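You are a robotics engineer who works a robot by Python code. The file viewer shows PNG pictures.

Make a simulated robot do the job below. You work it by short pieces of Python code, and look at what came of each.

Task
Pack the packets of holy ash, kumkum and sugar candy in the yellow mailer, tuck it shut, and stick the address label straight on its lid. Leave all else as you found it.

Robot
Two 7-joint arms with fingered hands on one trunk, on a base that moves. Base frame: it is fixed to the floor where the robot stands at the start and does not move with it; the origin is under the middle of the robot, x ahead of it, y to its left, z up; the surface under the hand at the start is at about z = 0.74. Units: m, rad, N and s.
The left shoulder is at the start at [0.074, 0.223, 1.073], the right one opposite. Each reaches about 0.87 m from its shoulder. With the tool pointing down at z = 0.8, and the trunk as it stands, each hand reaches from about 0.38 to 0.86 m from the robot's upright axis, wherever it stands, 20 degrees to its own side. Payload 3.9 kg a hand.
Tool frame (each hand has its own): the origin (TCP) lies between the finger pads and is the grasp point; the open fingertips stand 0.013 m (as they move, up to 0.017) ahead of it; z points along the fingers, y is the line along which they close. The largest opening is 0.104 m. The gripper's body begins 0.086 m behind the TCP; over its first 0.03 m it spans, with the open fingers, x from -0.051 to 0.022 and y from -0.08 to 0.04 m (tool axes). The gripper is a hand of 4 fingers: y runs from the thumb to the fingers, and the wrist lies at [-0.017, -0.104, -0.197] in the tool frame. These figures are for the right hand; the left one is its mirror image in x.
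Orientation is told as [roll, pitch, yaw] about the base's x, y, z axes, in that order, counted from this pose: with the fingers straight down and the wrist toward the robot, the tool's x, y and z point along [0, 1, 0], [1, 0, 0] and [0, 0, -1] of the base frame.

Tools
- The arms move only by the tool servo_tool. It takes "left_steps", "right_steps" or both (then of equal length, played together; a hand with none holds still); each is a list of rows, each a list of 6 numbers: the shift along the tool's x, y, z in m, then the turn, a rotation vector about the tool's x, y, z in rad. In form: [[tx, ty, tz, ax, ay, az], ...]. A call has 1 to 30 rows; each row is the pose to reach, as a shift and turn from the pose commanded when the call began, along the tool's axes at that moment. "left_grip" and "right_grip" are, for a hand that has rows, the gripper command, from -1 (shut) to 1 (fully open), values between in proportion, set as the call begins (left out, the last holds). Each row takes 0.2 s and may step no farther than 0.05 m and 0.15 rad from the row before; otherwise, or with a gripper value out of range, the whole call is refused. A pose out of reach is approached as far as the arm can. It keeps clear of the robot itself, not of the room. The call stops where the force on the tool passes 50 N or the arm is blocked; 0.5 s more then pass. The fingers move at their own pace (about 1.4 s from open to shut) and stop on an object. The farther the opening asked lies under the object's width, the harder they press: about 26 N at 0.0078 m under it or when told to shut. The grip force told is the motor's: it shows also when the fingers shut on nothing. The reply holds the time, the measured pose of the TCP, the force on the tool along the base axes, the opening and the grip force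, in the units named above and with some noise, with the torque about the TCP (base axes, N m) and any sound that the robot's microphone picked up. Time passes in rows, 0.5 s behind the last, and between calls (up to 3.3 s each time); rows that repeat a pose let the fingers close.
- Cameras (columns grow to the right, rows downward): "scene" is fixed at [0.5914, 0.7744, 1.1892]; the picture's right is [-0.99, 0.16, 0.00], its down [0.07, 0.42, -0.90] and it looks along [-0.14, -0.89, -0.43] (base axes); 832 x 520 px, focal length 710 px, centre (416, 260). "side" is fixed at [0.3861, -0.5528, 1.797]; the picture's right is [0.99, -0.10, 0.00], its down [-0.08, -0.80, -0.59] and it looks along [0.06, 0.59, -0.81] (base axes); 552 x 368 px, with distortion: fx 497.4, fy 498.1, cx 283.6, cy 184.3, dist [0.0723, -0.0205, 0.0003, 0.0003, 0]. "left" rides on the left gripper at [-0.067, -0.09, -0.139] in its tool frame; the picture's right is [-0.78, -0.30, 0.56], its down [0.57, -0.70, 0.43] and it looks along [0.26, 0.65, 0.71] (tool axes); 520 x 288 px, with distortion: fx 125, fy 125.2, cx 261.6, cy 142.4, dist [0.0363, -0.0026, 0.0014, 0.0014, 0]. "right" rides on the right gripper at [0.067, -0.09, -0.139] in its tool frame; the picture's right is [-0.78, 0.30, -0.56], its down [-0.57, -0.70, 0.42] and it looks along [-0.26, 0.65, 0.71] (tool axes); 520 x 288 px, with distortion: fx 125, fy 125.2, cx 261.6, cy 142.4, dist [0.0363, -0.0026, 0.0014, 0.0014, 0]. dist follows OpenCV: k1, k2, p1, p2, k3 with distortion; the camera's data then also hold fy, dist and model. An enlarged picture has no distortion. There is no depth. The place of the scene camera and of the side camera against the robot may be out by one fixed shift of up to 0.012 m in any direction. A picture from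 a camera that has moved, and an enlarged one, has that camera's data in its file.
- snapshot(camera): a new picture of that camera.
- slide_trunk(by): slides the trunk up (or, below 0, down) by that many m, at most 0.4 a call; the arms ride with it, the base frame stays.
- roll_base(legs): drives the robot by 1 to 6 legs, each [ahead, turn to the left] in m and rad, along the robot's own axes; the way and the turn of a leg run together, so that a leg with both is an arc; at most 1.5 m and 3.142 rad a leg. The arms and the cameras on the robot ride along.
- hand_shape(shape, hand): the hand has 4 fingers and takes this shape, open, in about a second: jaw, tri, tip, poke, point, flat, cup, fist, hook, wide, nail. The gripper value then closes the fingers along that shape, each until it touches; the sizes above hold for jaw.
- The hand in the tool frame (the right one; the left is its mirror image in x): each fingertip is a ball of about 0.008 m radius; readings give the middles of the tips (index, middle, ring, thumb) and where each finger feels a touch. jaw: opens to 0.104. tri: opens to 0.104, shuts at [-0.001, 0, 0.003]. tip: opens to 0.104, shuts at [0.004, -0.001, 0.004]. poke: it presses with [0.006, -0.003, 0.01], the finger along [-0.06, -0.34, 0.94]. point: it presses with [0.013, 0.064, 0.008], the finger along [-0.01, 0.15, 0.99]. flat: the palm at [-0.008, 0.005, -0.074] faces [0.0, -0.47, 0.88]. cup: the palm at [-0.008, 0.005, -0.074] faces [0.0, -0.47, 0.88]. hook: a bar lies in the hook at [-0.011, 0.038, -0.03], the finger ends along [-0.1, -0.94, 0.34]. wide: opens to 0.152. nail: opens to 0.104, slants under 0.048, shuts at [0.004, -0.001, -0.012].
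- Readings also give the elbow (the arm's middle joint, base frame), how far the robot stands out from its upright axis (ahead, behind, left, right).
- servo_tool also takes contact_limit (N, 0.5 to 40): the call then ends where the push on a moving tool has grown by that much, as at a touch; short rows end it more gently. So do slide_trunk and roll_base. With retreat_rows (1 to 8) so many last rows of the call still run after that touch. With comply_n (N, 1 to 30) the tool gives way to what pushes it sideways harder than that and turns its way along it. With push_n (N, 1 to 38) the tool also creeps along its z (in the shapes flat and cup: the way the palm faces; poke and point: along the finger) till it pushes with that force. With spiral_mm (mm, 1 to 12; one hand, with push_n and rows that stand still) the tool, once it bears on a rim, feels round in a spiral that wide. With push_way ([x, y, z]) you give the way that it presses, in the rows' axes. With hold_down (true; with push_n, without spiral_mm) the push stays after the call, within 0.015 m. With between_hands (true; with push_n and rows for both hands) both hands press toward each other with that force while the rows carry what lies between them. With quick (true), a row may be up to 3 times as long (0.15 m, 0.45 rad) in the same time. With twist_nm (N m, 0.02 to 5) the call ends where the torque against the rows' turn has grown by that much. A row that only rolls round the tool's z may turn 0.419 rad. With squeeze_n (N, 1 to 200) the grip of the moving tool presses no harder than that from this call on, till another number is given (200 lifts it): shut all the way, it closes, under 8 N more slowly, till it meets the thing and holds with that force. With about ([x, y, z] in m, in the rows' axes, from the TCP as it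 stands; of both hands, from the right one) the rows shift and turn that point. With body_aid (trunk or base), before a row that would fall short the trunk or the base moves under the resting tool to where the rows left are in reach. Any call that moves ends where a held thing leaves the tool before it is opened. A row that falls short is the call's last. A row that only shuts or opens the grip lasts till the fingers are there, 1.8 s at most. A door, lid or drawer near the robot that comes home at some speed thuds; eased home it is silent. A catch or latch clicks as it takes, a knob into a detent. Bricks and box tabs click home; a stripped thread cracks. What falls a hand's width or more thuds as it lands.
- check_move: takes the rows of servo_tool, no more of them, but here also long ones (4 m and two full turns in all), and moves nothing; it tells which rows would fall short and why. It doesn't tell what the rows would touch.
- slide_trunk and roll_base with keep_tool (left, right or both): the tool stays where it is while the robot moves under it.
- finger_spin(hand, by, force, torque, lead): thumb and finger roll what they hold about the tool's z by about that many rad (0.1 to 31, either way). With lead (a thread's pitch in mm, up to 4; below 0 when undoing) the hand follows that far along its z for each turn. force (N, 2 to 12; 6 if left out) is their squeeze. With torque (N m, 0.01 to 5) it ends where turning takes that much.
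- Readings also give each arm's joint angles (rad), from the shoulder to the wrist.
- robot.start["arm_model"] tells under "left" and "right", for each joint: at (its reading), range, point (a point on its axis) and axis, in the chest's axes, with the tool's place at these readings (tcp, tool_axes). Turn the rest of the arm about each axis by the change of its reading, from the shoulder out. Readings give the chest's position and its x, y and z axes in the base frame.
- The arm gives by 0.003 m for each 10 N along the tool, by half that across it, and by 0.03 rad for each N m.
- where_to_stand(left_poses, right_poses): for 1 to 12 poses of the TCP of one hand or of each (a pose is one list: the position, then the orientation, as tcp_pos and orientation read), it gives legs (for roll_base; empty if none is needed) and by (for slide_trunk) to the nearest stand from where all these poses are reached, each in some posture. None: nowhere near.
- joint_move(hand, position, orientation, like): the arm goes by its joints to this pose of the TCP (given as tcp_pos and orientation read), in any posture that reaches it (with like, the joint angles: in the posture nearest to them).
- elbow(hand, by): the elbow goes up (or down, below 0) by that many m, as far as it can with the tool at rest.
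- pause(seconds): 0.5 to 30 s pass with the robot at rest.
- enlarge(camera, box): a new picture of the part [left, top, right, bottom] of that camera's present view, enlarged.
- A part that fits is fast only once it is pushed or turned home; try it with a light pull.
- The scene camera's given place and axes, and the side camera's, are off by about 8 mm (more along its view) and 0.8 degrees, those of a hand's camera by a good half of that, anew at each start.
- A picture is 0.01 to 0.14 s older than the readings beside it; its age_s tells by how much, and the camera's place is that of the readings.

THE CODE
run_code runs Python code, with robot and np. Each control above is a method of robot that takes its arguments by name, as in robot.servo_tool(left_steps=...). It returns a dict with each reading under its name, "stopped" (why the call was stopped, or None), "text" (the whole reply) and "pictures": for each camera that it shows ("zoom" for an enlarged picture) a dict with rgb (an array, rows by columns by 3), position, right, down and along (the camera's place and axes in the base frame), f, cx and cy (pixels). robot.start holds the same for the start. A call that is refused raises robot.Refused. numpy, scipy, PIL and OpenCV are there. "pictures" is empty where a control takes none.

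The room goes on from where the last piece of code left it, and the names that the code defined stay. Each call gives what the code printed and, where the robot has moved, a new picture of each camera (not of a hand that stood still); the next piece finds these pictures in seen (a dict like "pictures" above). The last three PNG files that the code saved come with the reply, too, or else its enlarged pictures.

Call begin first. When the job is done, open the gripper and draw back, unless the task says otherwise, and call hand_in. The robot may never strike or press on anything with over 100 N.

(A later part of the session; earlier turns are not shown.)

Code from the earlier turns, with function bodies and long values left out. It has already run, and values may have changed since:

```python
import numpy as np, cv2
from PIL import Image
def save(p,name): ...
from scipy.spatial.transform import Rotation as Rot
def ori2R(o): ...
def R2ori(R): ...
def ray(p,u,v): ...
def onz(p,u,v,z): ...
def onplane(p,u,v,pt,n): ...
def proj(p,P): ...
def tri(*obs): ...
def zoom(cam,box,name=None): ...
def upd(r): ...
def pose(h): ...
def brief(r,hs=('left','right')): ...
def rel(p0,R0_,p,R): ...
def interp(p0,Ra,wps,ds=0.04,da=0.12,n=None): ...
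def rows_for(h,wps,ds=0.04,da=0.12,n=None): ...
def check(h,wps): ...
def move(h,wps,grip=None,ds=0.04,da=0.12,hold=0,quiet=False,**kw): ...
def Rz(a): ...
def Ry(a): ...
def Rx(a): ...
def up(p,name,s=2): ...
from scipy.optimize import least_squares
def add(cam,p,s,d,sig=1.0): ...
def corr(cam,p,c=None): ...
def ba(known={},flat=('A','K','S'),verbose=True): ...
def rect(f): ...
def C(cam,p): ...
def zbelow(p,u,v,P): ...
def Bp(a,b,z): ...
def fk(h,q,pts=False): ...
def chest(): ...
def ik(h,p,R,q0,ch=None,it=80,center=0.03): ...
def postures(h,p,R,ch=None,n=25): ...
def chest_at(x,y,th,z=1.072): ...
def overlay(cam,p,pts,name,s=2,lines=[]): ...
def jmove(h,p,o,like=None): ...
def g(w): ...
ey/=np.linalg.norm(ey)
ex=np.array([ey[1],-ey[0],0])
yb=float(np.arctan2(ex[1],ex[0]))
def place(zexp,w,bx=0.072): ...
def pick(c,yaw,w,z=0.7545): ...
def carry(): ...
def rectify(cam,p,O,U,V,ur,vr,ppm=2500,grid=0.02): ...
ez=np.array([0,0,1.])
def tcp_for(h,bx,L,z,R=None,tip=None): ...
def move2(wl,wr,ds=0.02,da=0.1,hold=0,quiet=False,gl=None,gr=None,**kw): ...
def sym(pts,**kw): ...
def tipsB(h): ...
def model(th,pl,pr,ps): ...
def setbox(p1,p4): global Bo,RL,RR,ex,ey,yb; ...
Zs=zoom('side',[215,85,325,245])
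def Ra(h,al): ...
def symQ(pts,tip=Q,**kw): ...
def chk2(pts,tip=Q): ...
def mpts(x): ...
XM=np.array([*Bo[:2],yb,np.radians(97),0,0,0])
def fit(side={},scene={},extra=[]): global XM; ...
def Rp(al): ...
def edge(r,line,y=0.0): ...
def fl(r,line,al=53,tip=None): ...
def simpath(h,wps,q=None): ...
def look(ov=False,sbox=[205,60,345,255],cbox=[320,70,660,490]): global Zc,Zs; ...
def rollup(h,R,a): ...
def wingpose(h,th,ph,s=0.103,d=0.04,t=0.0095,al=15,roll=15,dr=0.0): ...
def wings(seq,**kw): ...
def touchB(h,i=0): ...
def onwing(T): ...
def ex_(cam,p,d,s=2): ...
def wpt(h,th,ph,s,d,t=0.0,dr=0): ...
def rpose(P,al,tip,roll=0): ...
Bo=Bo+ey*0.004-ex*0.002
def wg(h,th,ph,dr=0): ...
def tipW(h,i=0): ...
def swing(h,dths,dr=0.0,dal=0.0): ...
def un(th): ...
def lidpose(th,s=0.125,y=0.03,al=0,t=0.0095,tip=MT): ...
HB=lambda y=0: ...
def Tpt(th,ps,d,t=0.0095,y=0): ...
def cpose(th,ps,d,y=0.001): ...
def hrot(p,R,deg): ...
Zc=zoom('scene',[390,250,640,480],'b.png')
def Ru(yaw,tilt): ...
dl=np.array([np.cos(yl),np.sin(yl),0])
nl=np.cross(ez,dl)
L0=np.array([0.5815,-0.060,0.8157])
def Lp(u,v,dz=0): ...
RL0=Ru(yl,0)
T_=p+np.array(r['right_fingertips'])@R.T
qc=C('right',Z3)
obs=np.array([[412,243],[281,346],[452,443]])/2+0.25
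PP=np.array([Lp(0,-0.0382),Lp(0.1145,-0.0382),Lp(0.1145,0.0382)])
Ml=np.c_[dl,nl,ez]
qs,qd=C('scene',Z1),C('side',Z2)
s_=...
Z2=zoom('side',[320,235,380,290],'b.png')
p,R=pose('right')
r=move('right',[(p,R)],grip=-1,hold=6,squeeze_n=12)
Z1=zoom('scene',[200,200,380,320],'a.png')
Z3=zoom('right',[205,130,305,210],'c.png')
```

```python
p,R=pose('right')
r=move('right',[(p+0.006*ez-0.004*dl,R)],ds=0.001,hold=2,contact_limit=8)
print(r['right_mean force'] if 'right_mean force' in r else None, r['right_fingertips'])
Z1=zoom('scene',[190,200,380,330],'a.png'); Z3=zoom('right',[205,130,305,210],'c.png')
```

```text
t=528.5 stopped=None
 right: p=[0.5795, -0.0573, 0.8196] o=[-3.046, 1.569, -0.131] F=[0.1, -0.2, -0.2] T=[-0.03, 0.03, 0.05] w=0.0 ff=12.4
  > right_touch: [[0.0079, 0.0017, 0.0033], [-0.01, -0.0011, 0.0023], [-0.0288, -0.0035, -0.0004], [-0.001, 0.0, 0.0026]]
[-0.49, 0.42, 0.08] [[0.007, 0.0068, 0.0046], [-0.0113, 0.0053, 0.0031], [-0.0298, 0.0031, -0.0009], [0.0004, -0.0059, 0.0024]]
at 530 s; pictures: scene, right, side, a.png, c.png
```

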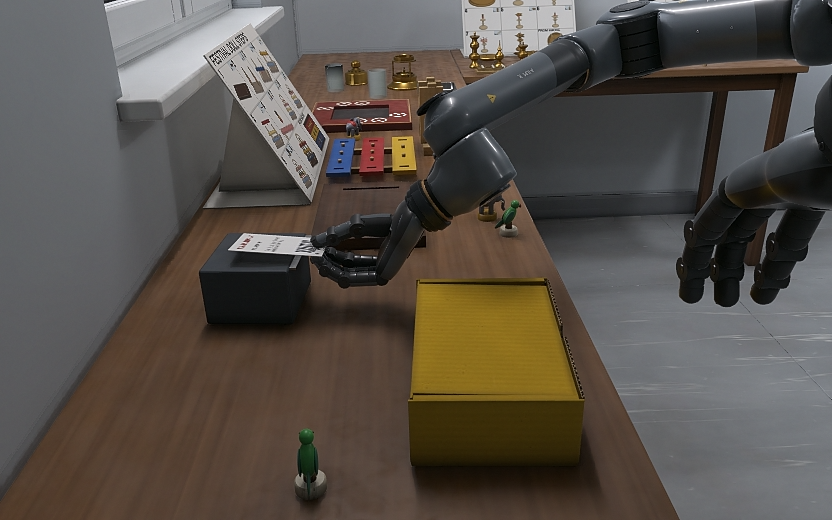

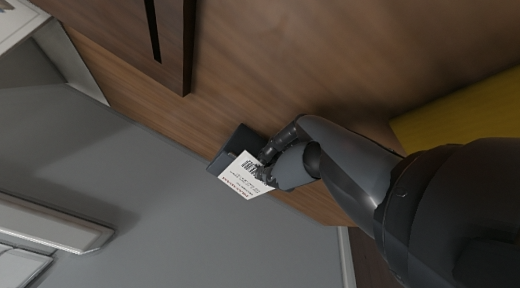

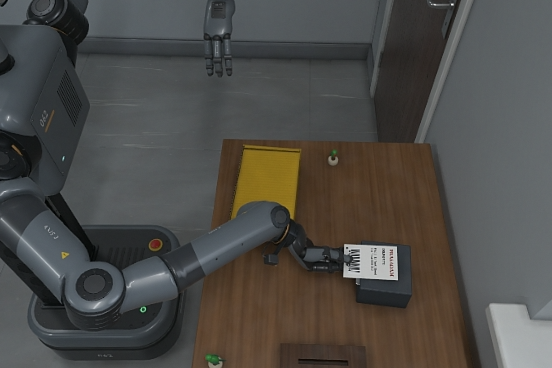

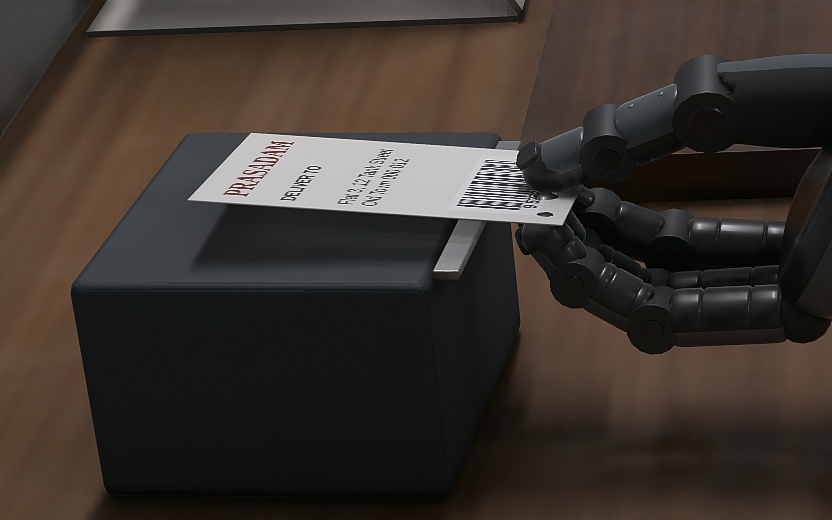

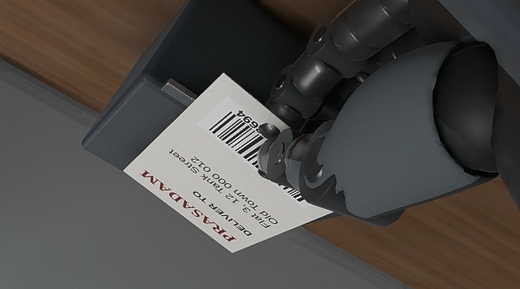

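```python
p,R=pose('right')
r=move('right',[(p+0.02*ez-0.01*dl,R),(p+0.06*ez-0.04*dl,R)],ds=0.01,hold=3)
print(r['right_fingertips'])
Z1=zoom('scene',[240,140,400,240],'a.png'); Z2=zoom('side',[310,210,400,270],'b.png'); Z3=zoom('right',[205,140,305,210],'c.png')
```

```text
t=533.8 stopped=None
 right: p=[0.5416, -0.0489, 0.8806] o=[-3.035, 1.568, -0.12] F=[0.4, 0.1, -0.5] T=[0.0, 0.0, 0.01] w=0.0 ff=11.8
  > right_touch: [[0.0089, 0.0022, 0.0026], [-0.01, -0.0009, 0.0013], [-0.0283, -0.0025, -0.0012], [-0.0008, 0.0003, 0.0031]]
[[0.007, 0.0068, 0.0046], [-0.0113, 0.0053, 0.0031], [-0.0296, 0.0037, 0.0004], [0.0004, -0.0059, 0.0024]]
at 535 s; pictures: scene, right, side, a.png, b.png, c.png
```

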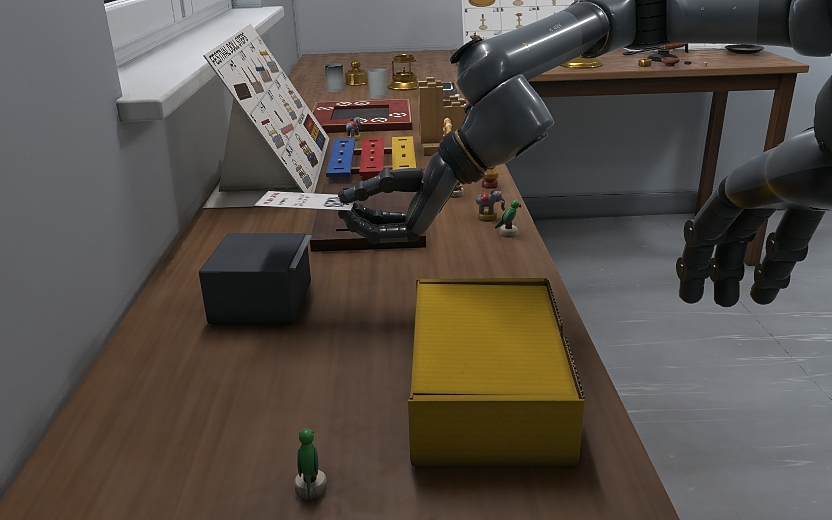

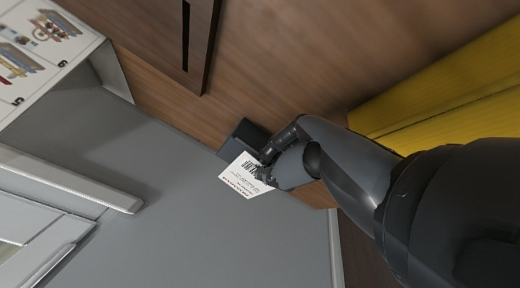

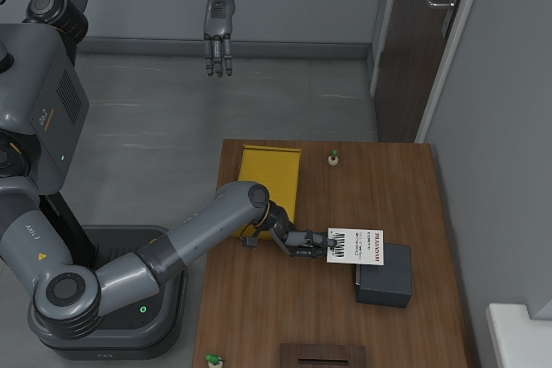

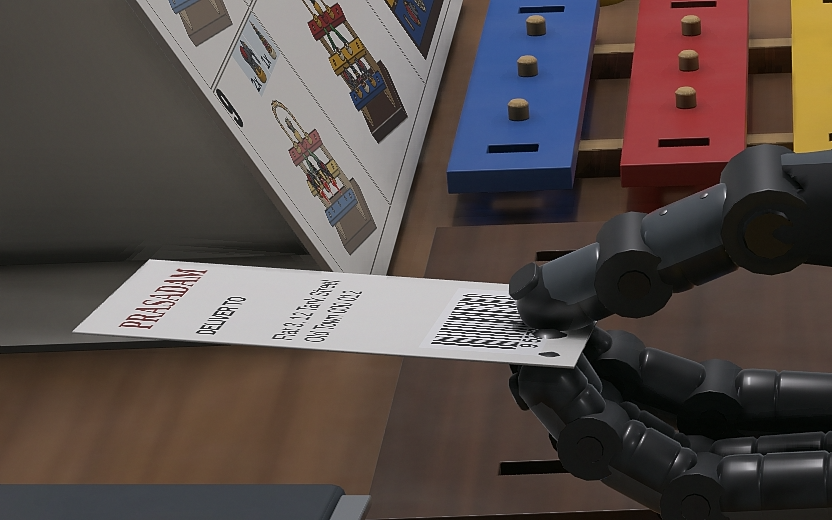

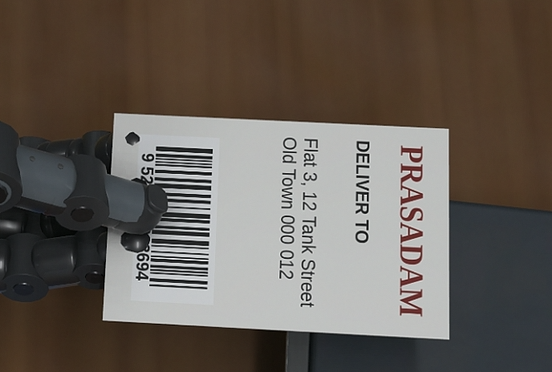

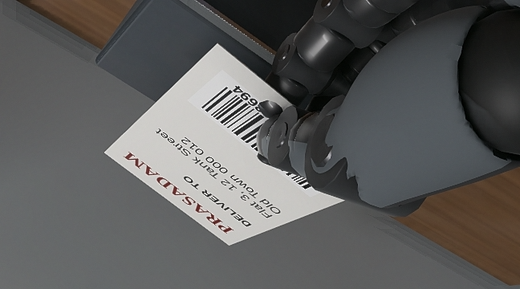

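```python
LCOR={'L1':[0,0.0381,0],'L2':[0.1143,0.0381,0],'L3':[0.1143,-0.0381,0],'L4':[0,-0.0381,0]}
def fitlabel(obs,O0,M0):
    def rs_(x):
        M=Rot.from_rotvec(x[3:]).as_matrix()@M0
        return np.concatenate([proj(q_,O0+x[:3]+M@np.array(LCOR[k]))[0]-(np.array(v)+0.5) for q_,k,v in obs])
    s=least_squares(rs_,np.zeros(6)); M=Rot.from_rotvec(s.x[3:]).as_matrix()@M0; O=O0+s.x[:3]
    print('O',O.round(4),'yaw,pitch,roll',Rot.from_matrix(M).as_euler('ZYX').round(3),'res',s.fun.round(1))
    return O,M
qs,qd=C('scene',Z1),C('side',Z2)
pH,RH=pose('right')
LO,LM=fitlabel([(qs,'L1',(575,366)),(qs,'L2',(73,331)),(qs,'L3',(150,259)),(qd,'L1',(114,113)),(qd,'L2',(448,128)),(qd,'L3',(449,339)),(qd,'L4',(103,320))],pH,Ml)
RH=RL0
tO=RH.T@(LO-pH); tM=RH.T@LM
print(tO,tM.round(3))
look(ov=False,sbox=[210,130,330,250],cbox=[390,260,610,480])
```

```text
O [ 0.5383 -0.0501  0.8798] yaw,pitch,roll [-0.207 -0.082  0.13 ] res [ 0.6  0.1  0.6  0.1  0.4  0.   0.5 -0.5  0.8 -0.   0.7  0.   0.4  0.1]
[ 0.0019  0.0008 -0.0029] [[-0.017 -0.991  0.131]
 [-0.082 -0.129 -0.988]
 [ 0.997 -0.028 -0.079]]
at 538 s; pictures: a.png, b.png
```

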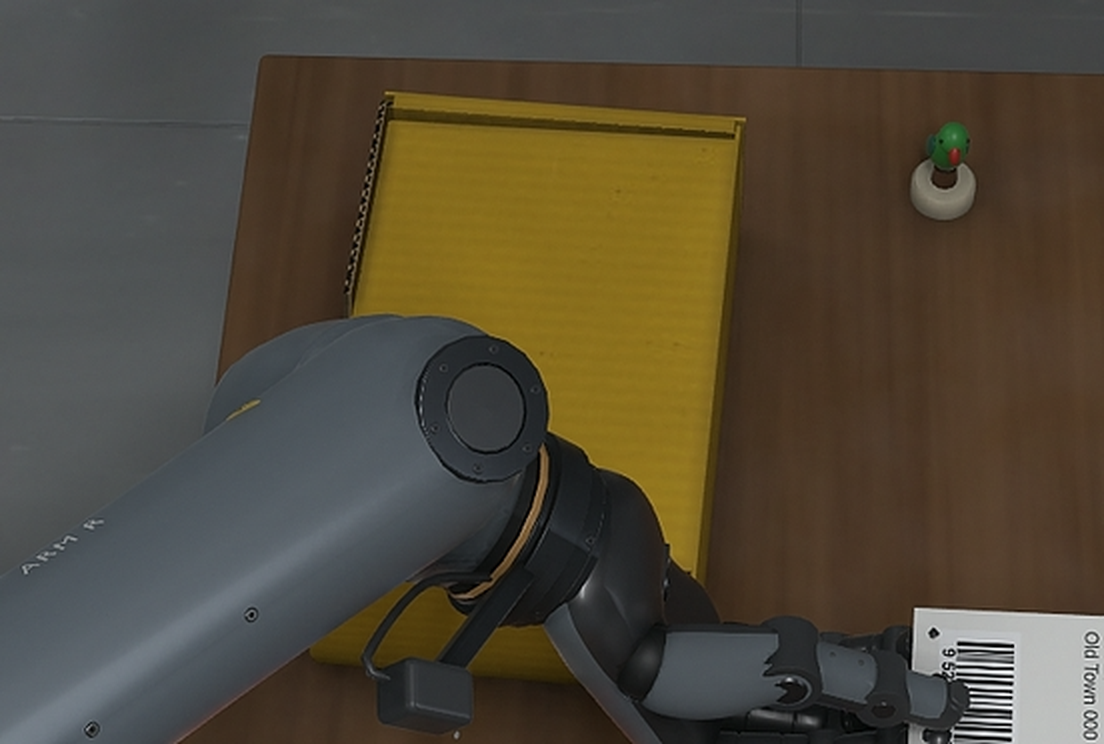

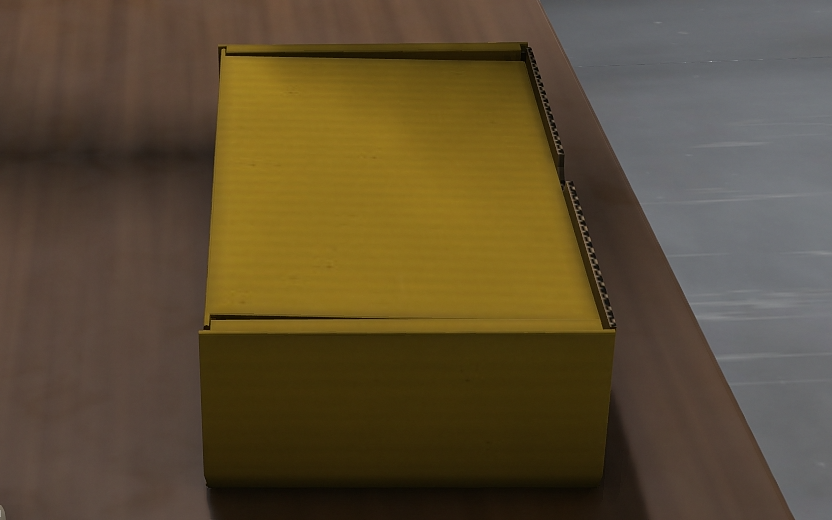

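```python
fit(side={'B1':(386,93),'B2':(746,118)},scene={'B1':(615,329),'B2':(199,330),'B4':(528,43),'B3':(219,45)})
print(Bo,yb,XM)
im1=rectify('scene',Zc,np.r_[Bo[:2],0.813],ex,ey,(-0.02,0.17),(0.13,-0.13),ppm=2500,grid=0.02)
im2=rectify('side',Zs,np.r_[Bo[:2],0.813],ex,ey,(-0.02,0.17),(0.13,-0.13),ppm=2500,grid=0.02)
Image.fromarray(np.concatenate([im1,im2],1)).save('a.png')
def handfor(far_a,far_b,far_z,tilt,dyaw=0,roll=0):
    M=Rot.from_euler('ZYX',[yb+dyaw,np.radians(tilt),roll]).as_matrix()
    O=Bp(far_a,far_b,far_z)-0.1143*M[:,0]
    Rh=M@tM.T
    return O-Rh@tO,Rh
ph,Rh=handfor(0.134,0,0.814,18); print(ph,R2ori(Rh))
check('right',[(pH+[0,0,0.04],RH),handfor(0.134,0,0.87,18),handfor(0.134,0,0.814,18)])
```

```text
Traceback (most recent call last):
  File "code102", line 1, in <module>
    fit(side={'B1':(386,93),'B2':(746,118)},scene={'B1':(615,329),'B2':(199,330),'B4':(528,43),'B3':(219,45)})
    ~~~^^^^^^^^^^^^^^^^^^^^^^^^^^^^^^^^^^^^^^^^^^^^^^^^^^^^^^^^^^^^^^^^^^^^^^^^^^^^^^^^^^^^^^^^^^^^^^^^^^^^^^^
  File "code34", line 19, in fit
    s=least_squares(res,XM,loss='soft_l1'); XM=s.x; d=mpts(XM); setbox(d['B1'],d['B4'])
                                                                ~~~~~~^^^^^^^^^^^^^^^^^
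  File "code30", line 16, in setbox
    RR=np.c_[ez,ex,ey]; RL=np.c_[-ez,ex,-ey]; RH.update(right=RR,left=RL); print('box',Bo,yb,np.linalg.norm(p1-p4))
                                              ^^^^^^^^^
AttributeError: 'numpy.ndarray' object has no attribute 'update'
at 538 s; pictures: none, as the robot has not moved
```

```python
RH={}
fit(side={'B1':(386,93),'B2':(746,118)},scene={'B1':(615,329),'B2':(199,330),'B4':(528,43),'B3':(219,45)})
print(Bo,yb,XM)
im1=rectify('scene',Zc,np.r_[Bo[:2],0.813],ex,ey,(-0.02,0.17),(0.13,-0.13),ppm=2500,grid=0.02)
im2=rectify('side',Zs,np.r_[Bo[:2],0.813],ex,ey,(-0.02,0.17),(0.13,-0.13),ppm=2500,grid=0.02)
Image.fromarray(np.concatenate([im1,im2],1)).save('a.png')
def handfor(far_a,far_b,far_z,tilt,dyaw=0,roll=0):
    M=Rot.from_euler('ZYX',[yb+dyaw,np.radians(tilt),roll]).as_matrix()
    O=Bp(far_a,far_b,far_z)-0.1143*M[:,0]
    Rh=M@tM.T
    return O-Rh@tO,Rh
ph_,Rh_=handfor(0.134,0,0.814,18); print(ph_,R2ori(Rh_))
check('right',[(pH+[0,0,0.04],RL0),handfor(0.134,0,0.87,18),handfor(0.134,0,0.814,18)])
```

```text
box [0.3533 0.1859 0.815 ] -0.20022330071299016 0.23400000000000007
lid,wl,wr,flap [ 0. 87. 93. 90.] res [ 0.2 -0.8 -1.2  0.  -2.8  1.8  1.3  0.4 -1.8 -2.2  1.  -2.5]
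[0.3533 0.1859 0.815 ] -0.20022330071299016 [ 0.3533  0.1859 -0.2002  0.      1.5193  1.6227  1.5708]
[0.3814 0.1822 0.8486] [ 0.3268  1.1546 -3.0172]
every row is in reach
right fingertips at the last pose, as now bent (base frame): [[0.381, 0.175, 0.842], [0.384, 0.193, 0.842], [0.386, 0.212, 0.842], [0.387, 0.183, 0.854]]
at 540 s; pictures: scene, side, b.png, a.png
```

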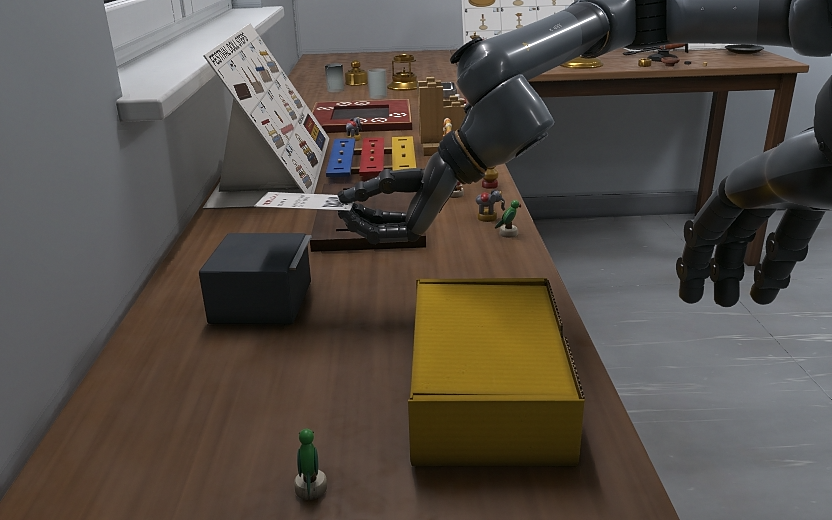

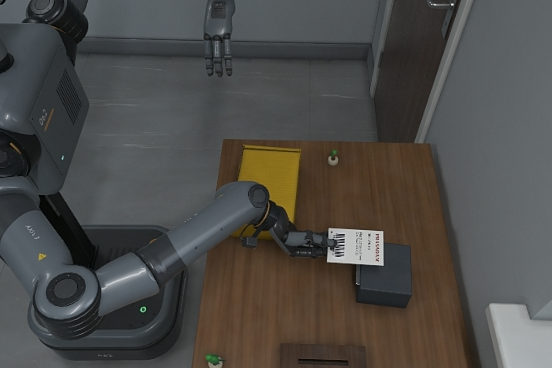

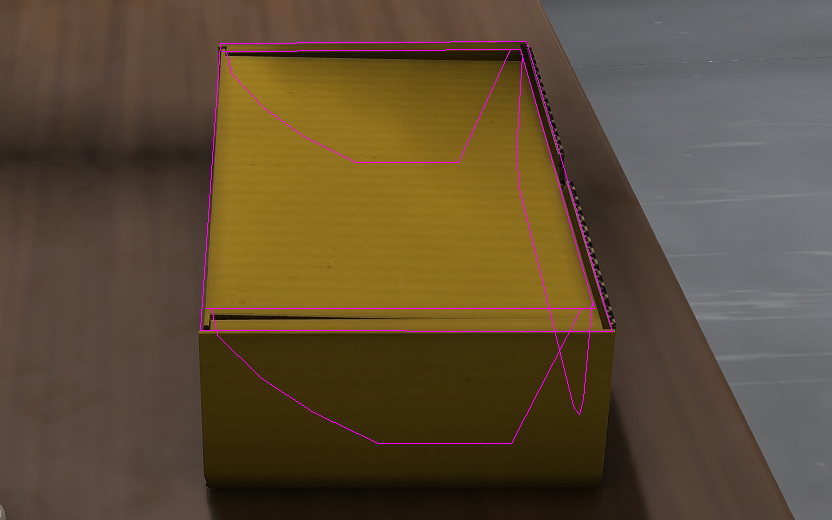

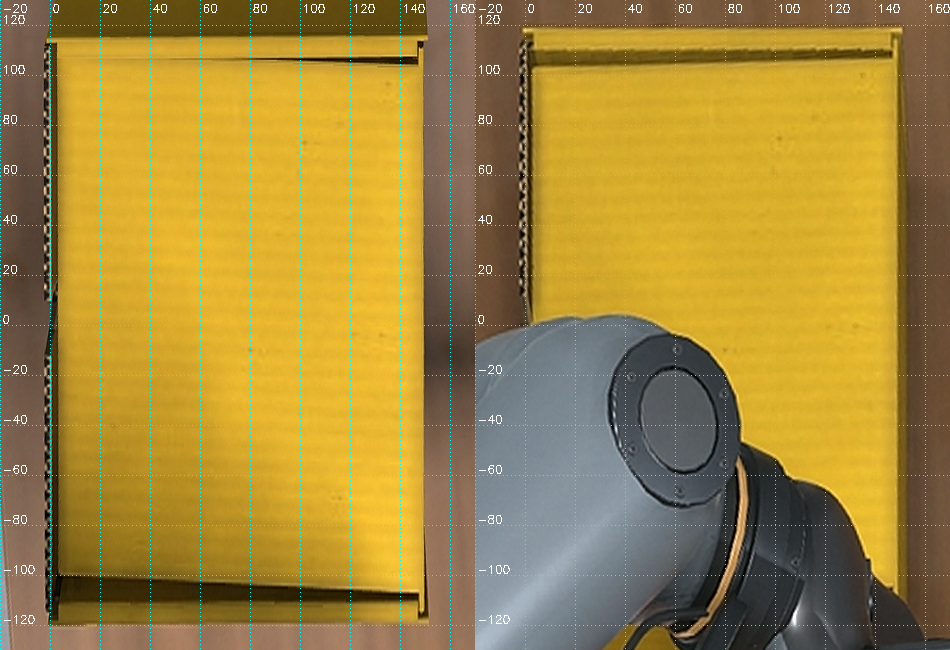

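```python
r=move('right',[(pH+[0,0,0.04],RL0),handfor(0.1325,0,0.875,18)],ds=0.02,da=0.05)
r=move('right',[handfor(0.1325,0,0.835,18)],ds=0.008,hold=2,contact_limit=3)
print(r['right_fingertips'],r['right_joint angles'])
Z1=zoom('scene',[400,240,600,410]); Z2=zoom('side',[220,140,320,230]); Z3=zoom('right',[190,120,330,230],'c.png')
up(Z2,'b.png') if False else overlay('side',Z2,[],'b.png',s=2)
overlay('scene',Z1,[],'a.png',s=1)
```

```text
t=546.3 stopped=None
 right: p=[0.3813, 0.1832, 0.9107] o=[0.334, 1.153, -3.018] F=[0.0, 0.1, -0.2] T=[-0.02, -0.03, -0.01] w=0.0 ff=12.1
  > right_touch: [[0.0078, 0.0024, 0.0038], [-0.011, -0.0009, 0.0018], [-0.029, -0.002, -0.0016], [-0.0004, -0.0002, 0.003]]
t=548.9 stopped=None
 right: p=[0.3796, 0.1823, 0.868] o=[0.313, 1.155, -3.027] F=[-0.1, -0.3, -0.1] T=[0.0, 0.02, 0.0] w=0.0 ff=11.6
  > right_touch: [[0.0082, 0.001, 0.0024], [-0.0103, -0.0009, 0.0017], [-0.0298, -0.0023, -0.001], [-0.0013, -0.0002, 0.0031]]
[[0.007, 0.0068, 0.0046], [-0.0113, 0.0053, 0.0031], [-0.0296, 0.0037, 0.0004], [-0.0002, -0.0055, 0.0039]] [1.302, 0.686, -1.192, 1.925, -2.225, 1.695, 1.456]
at 550 s; pictures: scene, right, side, c.png, b.png, a.png
```

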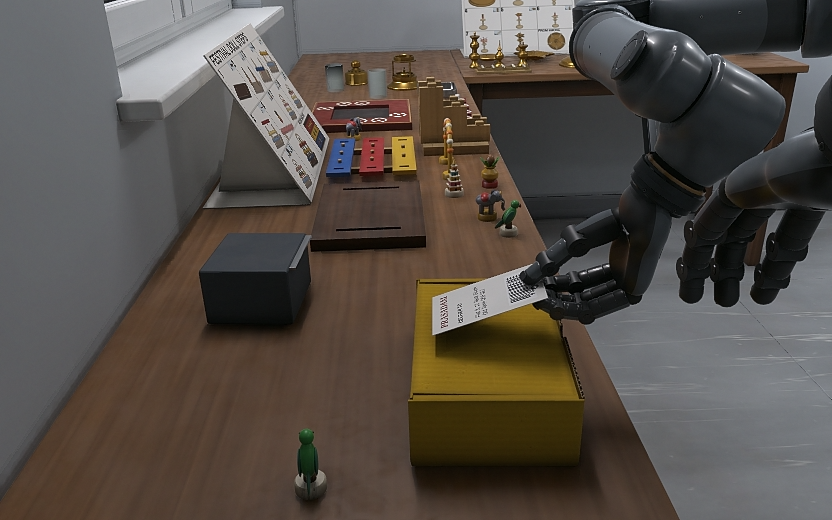

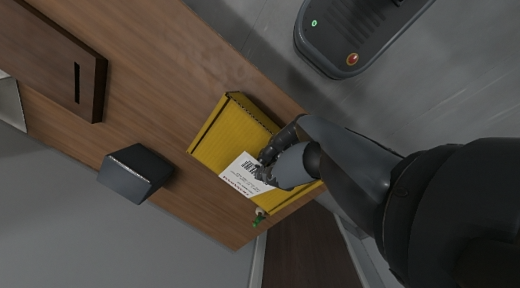

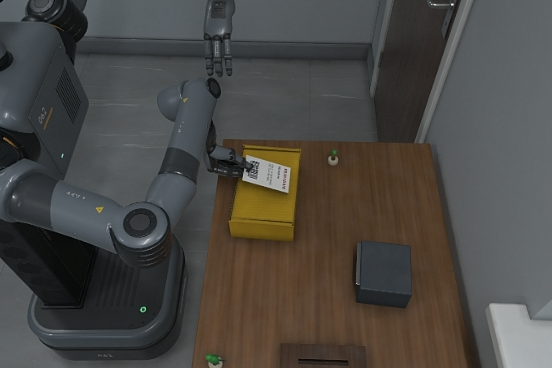

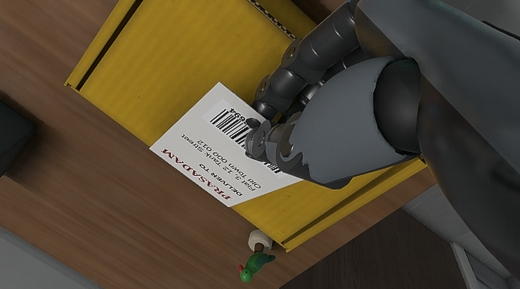

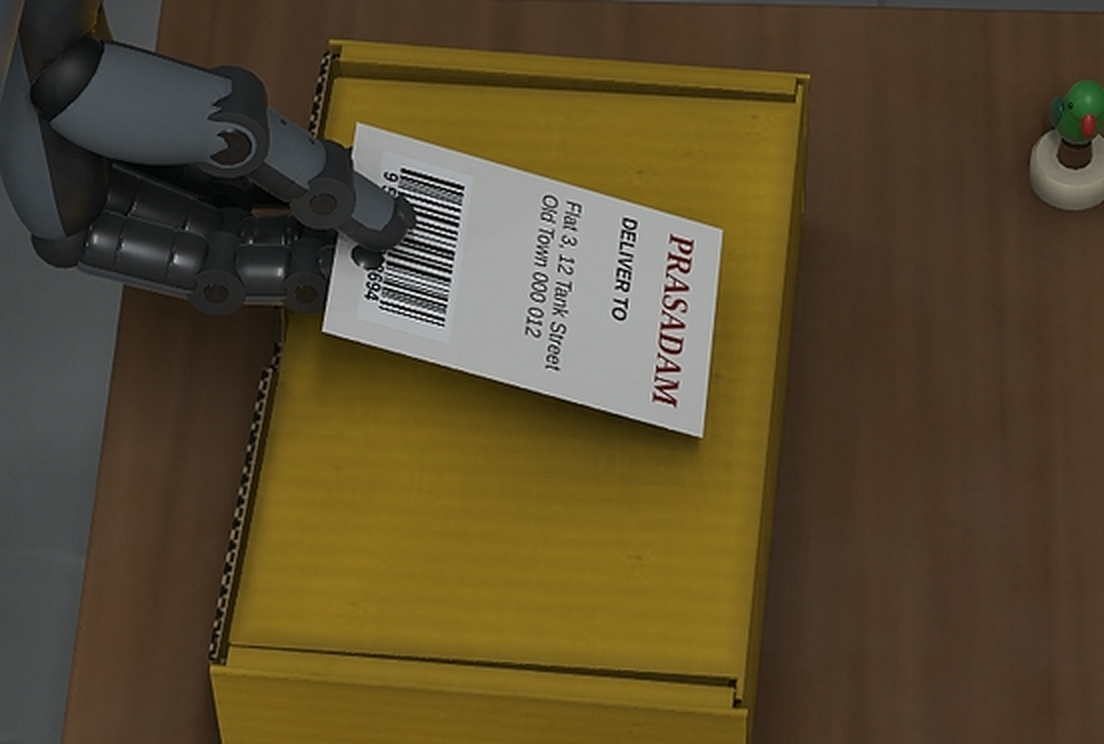

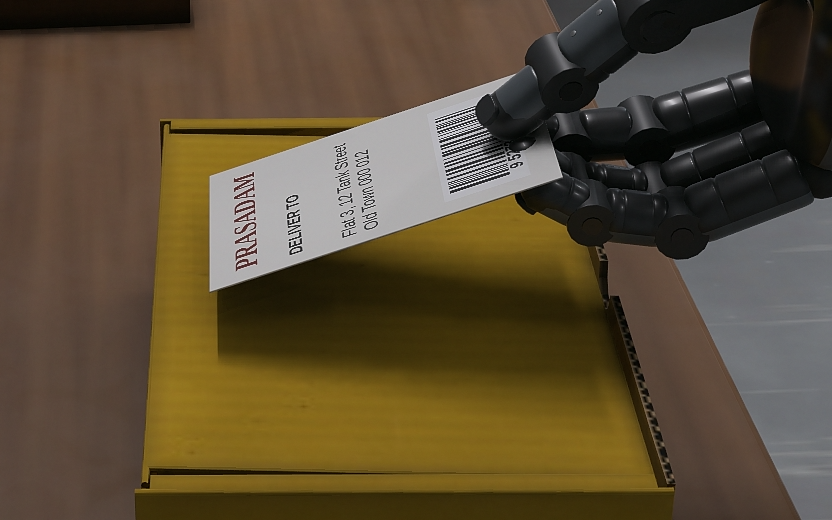

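```python
qs,qd=C('scene',Z1),C('side',Z2)
h2=lambda u,v:((u+0.5)/2-0.5,(v+0.5)/2-0.5)
pH2,RH2=pose('right')
LO,LM=fitlabel([(qs,'L1',(562,178)),(qs,'L2',(210,291)),(qs,'L3',(210,176)),(qd,'L1',h2(356,122)),(qd,'L2',h2(722,230)),(qd,'L3',h2(702,437)),(qd,'L4',h2(322,331))],pH2,RH2@tM)
def toB(P): P=np.array(P); return np.array([(P-Bo)@ex,(P-Bo)@ey,P[2]])
for k in LCOR: print(k,toB(LO+LM@np.array(LCOR[k])).round(4))
for k,(a_,b_) in {'B1':((330,41),(675,488)),'B2':((810,75),(135,490)),'B3':((748,709),(160,121))}.items():
    s_=least_squares(lambda P:np.r_[proj(qd,P)[0]-np.array(h2(*a_))-0.5,proj(qs,P)[0]-np.array(b_)-0.5],Bo); print(k,toB(s_.x).round(4),s_.fun.round(1))
print(toB(onz(qd,np.array(h2(209,660))+0.5,0.815)) if False else '')
print(RH2.T@(LO-pH2),(RH2.T@LM).round(3))
r=upd(robot.hand_shape(shape='poke',hand='left')); print(r['left_fingertips'],r['left_grip_width'])
```

```text
O [0.3758 0.1812 0.8716] yaw,pitch,roll [-0.188  0.348  0.004] res [ 0.6 -0.2 -0.3  0.3 -0.1 -0.2  0.4 -0.   0.3 -0.2  0.   0.5 -0.2  0. ]
L1 [0.0226 0.038  0.8718]
L2 [0.13   0.0392 0.8328]
L3 [ 0.1308 -0.0369  0.8325]
L4 [ 0.0234 -0.0382  0.8715]
B1 [-0.0013  0.1165  0.8151] [-1.4 -0.4 -0.6  0.1]
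B2 [0.1506 0.1172 0.8147] [-0.3 -0.  -0.1  0. ]
B3 [ 0.151 -0.115  0.814] [-0.1 -0.  -0.1  0. ]

[ 0.0022 -0.0017 -0.0046] [[-0.028 -0.992  0.126]
 [-0.05  -0.124 -0.991]
 [ 0.998 -0.035 -0.046]]
[[-0.0073, 0.0115, 0.0062], [0.0117, -0.0026, -0.0435], [0.0295, -0.0065, -0.0492], [-0.025, 0.0242, -0.0123]] 0.0001
at 554 s; pictures: scene, left, side
```

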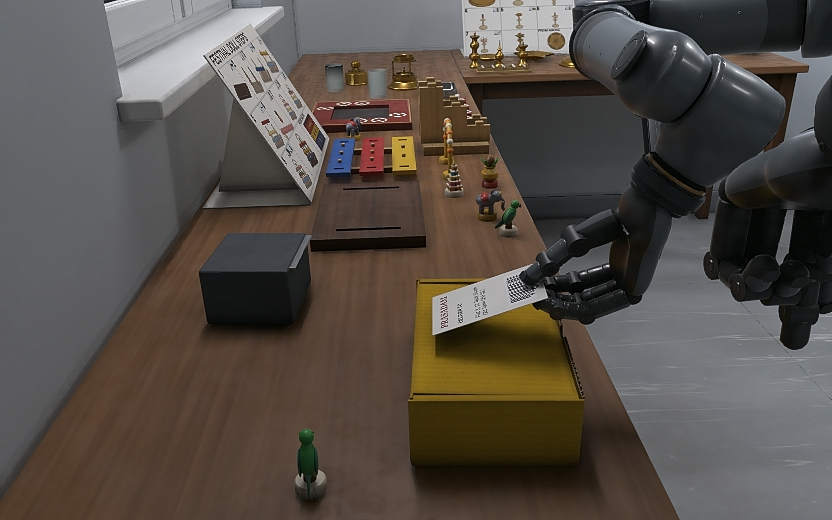

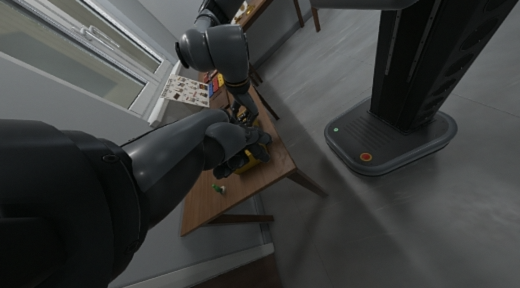

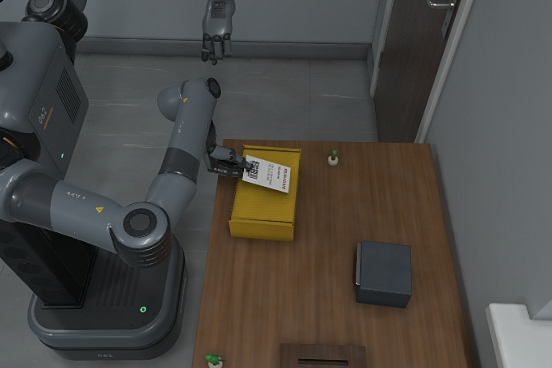

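```python
tO=RH2.T@(LO-pH2); tM=RH2.T@LM
ph_,Rh_=handfor(0.133,0.0,0.817,19.5)
r=move('right',[(ph_,Rh_)],ds=0.004,hold=1,contact_limit=2)
print(r['left_fingertips'], r['right_fingertips'])
RLv=np.c_[ex,-ey,-ez]
tipL=np.array(r['left_fingertips'][0])
def leftfor(a,b,z,R_=None):
    R_=RLv if R_ is None else R_
    return Bp(a,b,z)-R_@tipL,R_
wl_=[leftfor(0.13,0.20,0.96),leftfor(0.125,0.0,0.90),leftfor(0.12,0,0.86)]
check('left',wl_+[leftfor(0.12,0,0.82)])
```

```text
t=555.6 stopped=None
 right: p=[0.381, 0.1823, 0.8513] o=[0.337, 1.164, -3.012] F=[0.5, 0.4, -0.5] T=[-0.01, -0.02, 0.0] w=0.0 ff=11.6
  > right_touch: [[0.0087, 0.0011, 0.003], [-0.0094, -0.0007, 0.0017], [-0.029, -0.0044, -0.0006], [-0.0012, 0.0004, 0.0024]]
[[-0.0063, -0.0145, -0.0029], [0.0112, -0.0035, -0.0445], [0.0301, -0.007, -0.0532], [-0.0178, 0.0205, -0.0462]] [[0.0066, 0.0074, 0.003], [-0.01, 0.0053, 0.0023], [-0.0295, 0.0031, -0.0016], [0.0005, -0.0073, 0.0027]]
every row is in reach
left fingertips at the last pose, as now bent (base frame): [[0.473, 0.163, 0.819], [0.487, 0.15, 0.861], [0.507, 0.149, 0.87], [0.454, 0.131, 0.862]]
at 556 s; pictures: scene, right, side
```

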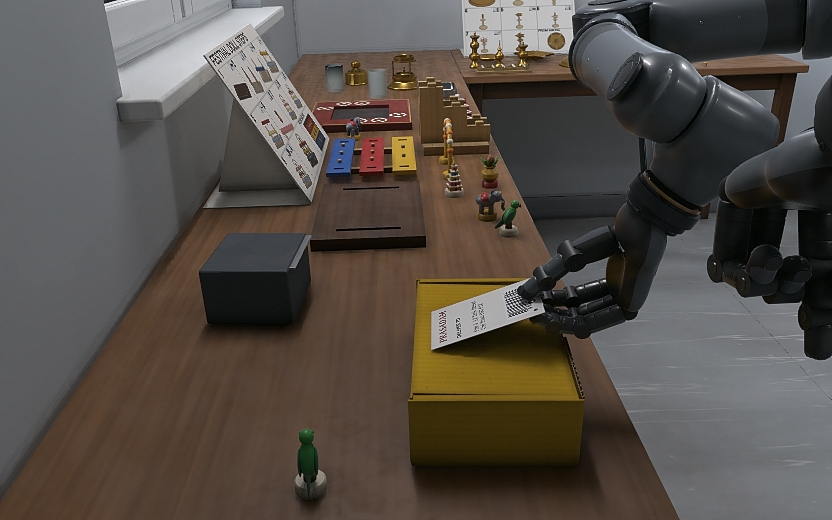

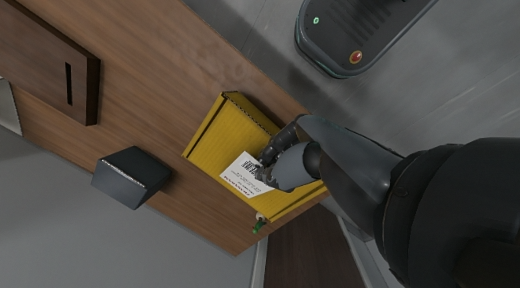

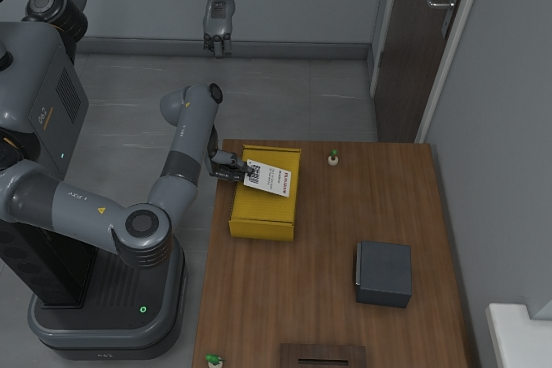

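```python
r=upd(robot.pause(seconds=1.0)); print(r['left_fingertips'])
tipL=np.array(r['left_fingertips'][0])
wl_=[leftfor(0.13,0.20,0.96),leftfor(0.125,0.0,0.90),leftfor(0.12,0,0.85)]
r=move('left',wl_,ds=0.025)
print(r['left_fingertips'],r['right_tcp_pos'],r['right_fingertips'])
Z1=zoom('scene',[400,240,600,410]); Z2=zoom('side',[220,140,320,230])
overlay('side',Z2,[],'b.png',s=2); overlay('scene',Z1,[],'a.png',s=1)
```

```text
[[-0.0063, -0.0145, -0.0029], [0.0112, -0.0035, -0.0445], [0.0301, -0.007, -0.0532], [-0.0178, 0.0205, -0.0462]]
t=561.6 stopped=None
 left: p=[0.4746, 0.1496, 0.8464] o=[-0.003, -0.004, -1.766] F=[0.2, -1.3, 0.4] T=[0.01, -0.01, -0.01] w=0.0001 ff=0.0
  > right_touch: [[0.0082, 0.0015, 0.0032], [-0.0106, -0.0011, 0.0026], [-0.0288, -0.0039, -0.0014], [-0.0013, 0.0004, 0.0029]]
[[-0.0063, -0.0145, -0.0029], [0.0112, -0.0035, -0.0445], [0.0301, -0.007, -0.0532], [-0.0177, 0.0196, -0.0456]] [0.3808, 0.1824, 0.8514] [[0.0066, 0.0074, 0.003], [-0.01, 0.0053, 0.0023], [-0.0295, 0.0031, -0.0016], [0.0005, -0.0073, 0.0027]]
at 562 s; pictures: scene, left, side, b.png, a.png
```

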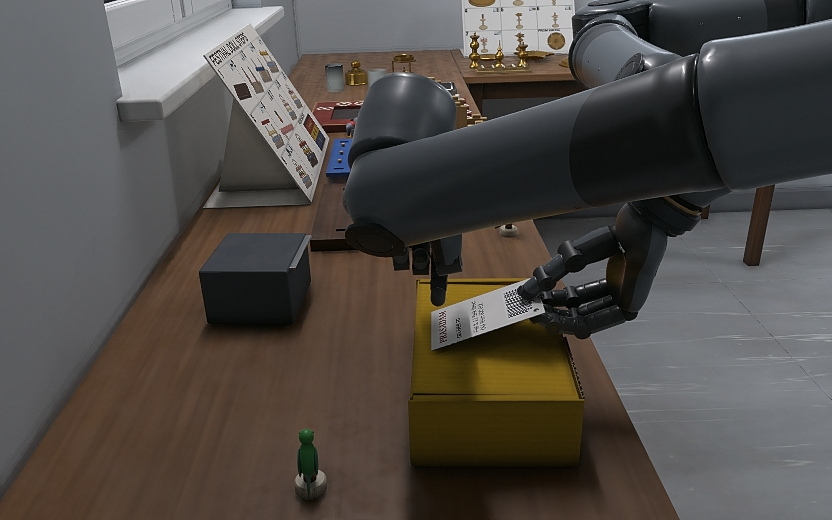

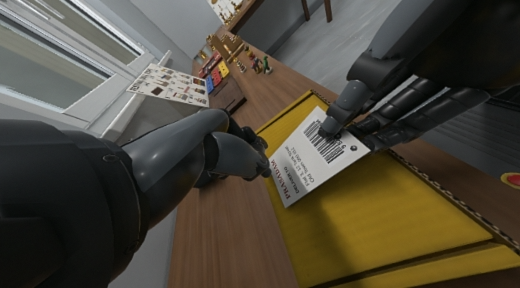

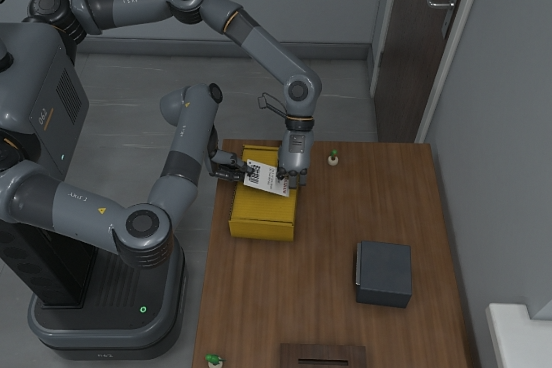

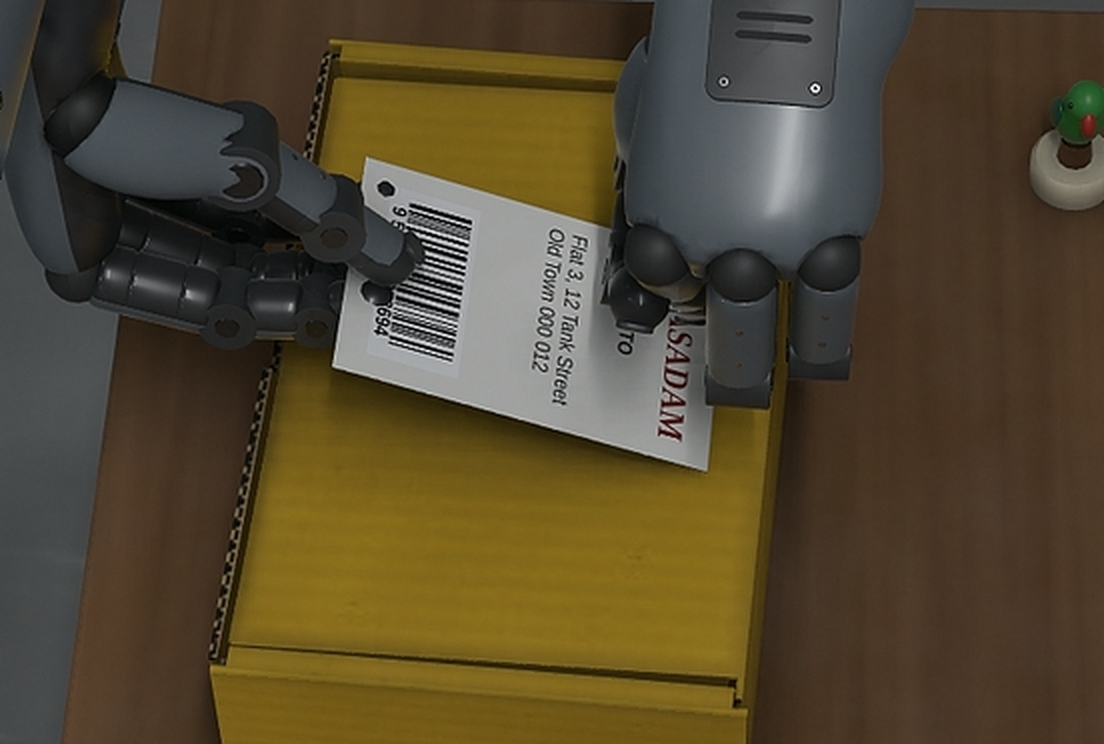

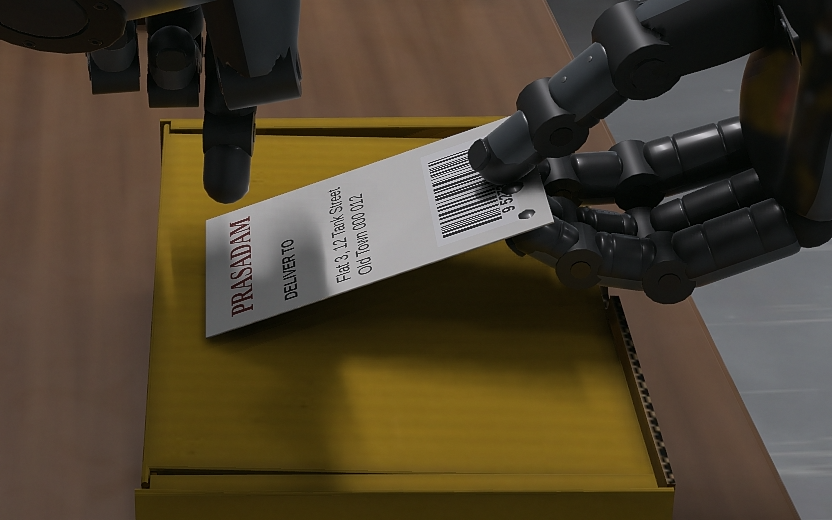

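```python
qs,qd=C('scene',Z1),C('side',Z2)
pH2,RH2=pose('right')
LO,LM=fitlabel([(qs,'L1',(553,222)),(qs,'L2',(207,337)),(qs,'L3',(205,221)),(qd,'L1',h2(366,156)),(qd,'L3',h2(707,471)),(qd,'L4',h2(332,366))],pH2,RH2@tM)
for k in LCOR: print(k,toB(LO+LM@np.array(LCOR[k])).round(4))
pl_,Rl_=pose('left'); tp_=pl_+Rl_@tipL
print(toB(tp_),proj(qs,tp_))
for b_ in (-0.004,0,0.004):
    print(toB(onplane(qs,np.array([226,180]),Bp(0,b_,0.8),ey)) if True else '')
```

```text
O [0.3777 0.1806 0.8559] yaw,pitch,roll [-0.18   0.359  0.015] res [ 0.7 -0.3 -1.   0.4  0.6 -0.2 -0.1  0.2  0.3  0.   0.3  0.1]
L1 [0.0244 0.0378 0.8564]
L2 [0.1314 0.0399 0.8162]
L3 [ 0.1325 -0.0362  0.8151]
L4 [ 0.0255 -0.0384  0.8553]
[0.1197 0.003  0.8493] [[242.6464 189.3099]]
Traceback (most recent call last):
  File "code108", line 8, in <module>
    print(toB(onplane(qs,np.array([226,180]),Bp(0,b_,0.8),ey)) if True else '')
              ~~~~~~~^^^^^^^^^^^^^^^^^^^^^^^^^^^^^^^^^^^^^^^^
TypeError: onplane() missing 1 required positional argument: 'n'
at 562 s; pictures: none, as the robot has not moved
```

```python
tO=RH2.T@(LO-pH2); tM=RH2.T@LM
ph_,Rh_=handfor(0.133,0.0,0.812,20.0,dyaw=0.002)
print(ph_-pH2)
r=move('right',[(ph_,Rh_)],ds=0.0015,da=0.008,hold=2,contact_limit=2)
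print(r['right_mean force'])
Z1=zoom('scene',[400,240,600,410]); Z2=zoom('side',[220,140,320,230]); Z3=zoom('left',[240,90,400,230],'c.png')
overlay('side',Z2,[],'b.png',s=2); overlay('scene',Z1,[],'a.png',s=1)
```

```text
[ 0.0007 -0.0001 -0.0048]
t=563.0 stopped=None
 right: p=[0.3829, 0.1824, 0.8479] o=[0.383, 1.165, -2.985] F=[-0.5, 0.6, 0.0] T=[-0.01, -0.02, 0.03] w=0.0 ff=11.8
  > right_touch: [[0.0078, 0.0015, 0.0035], [-0.0096, -0.0007, 0.0018], [-0.0294, -0.0041, -0.0017], [-0.0012, -0.0009, 0.0029]]
[0.02, 0.02, 0.08]
at 563 s; pictures: scene, right, side, c.png, b.png, a.png
```

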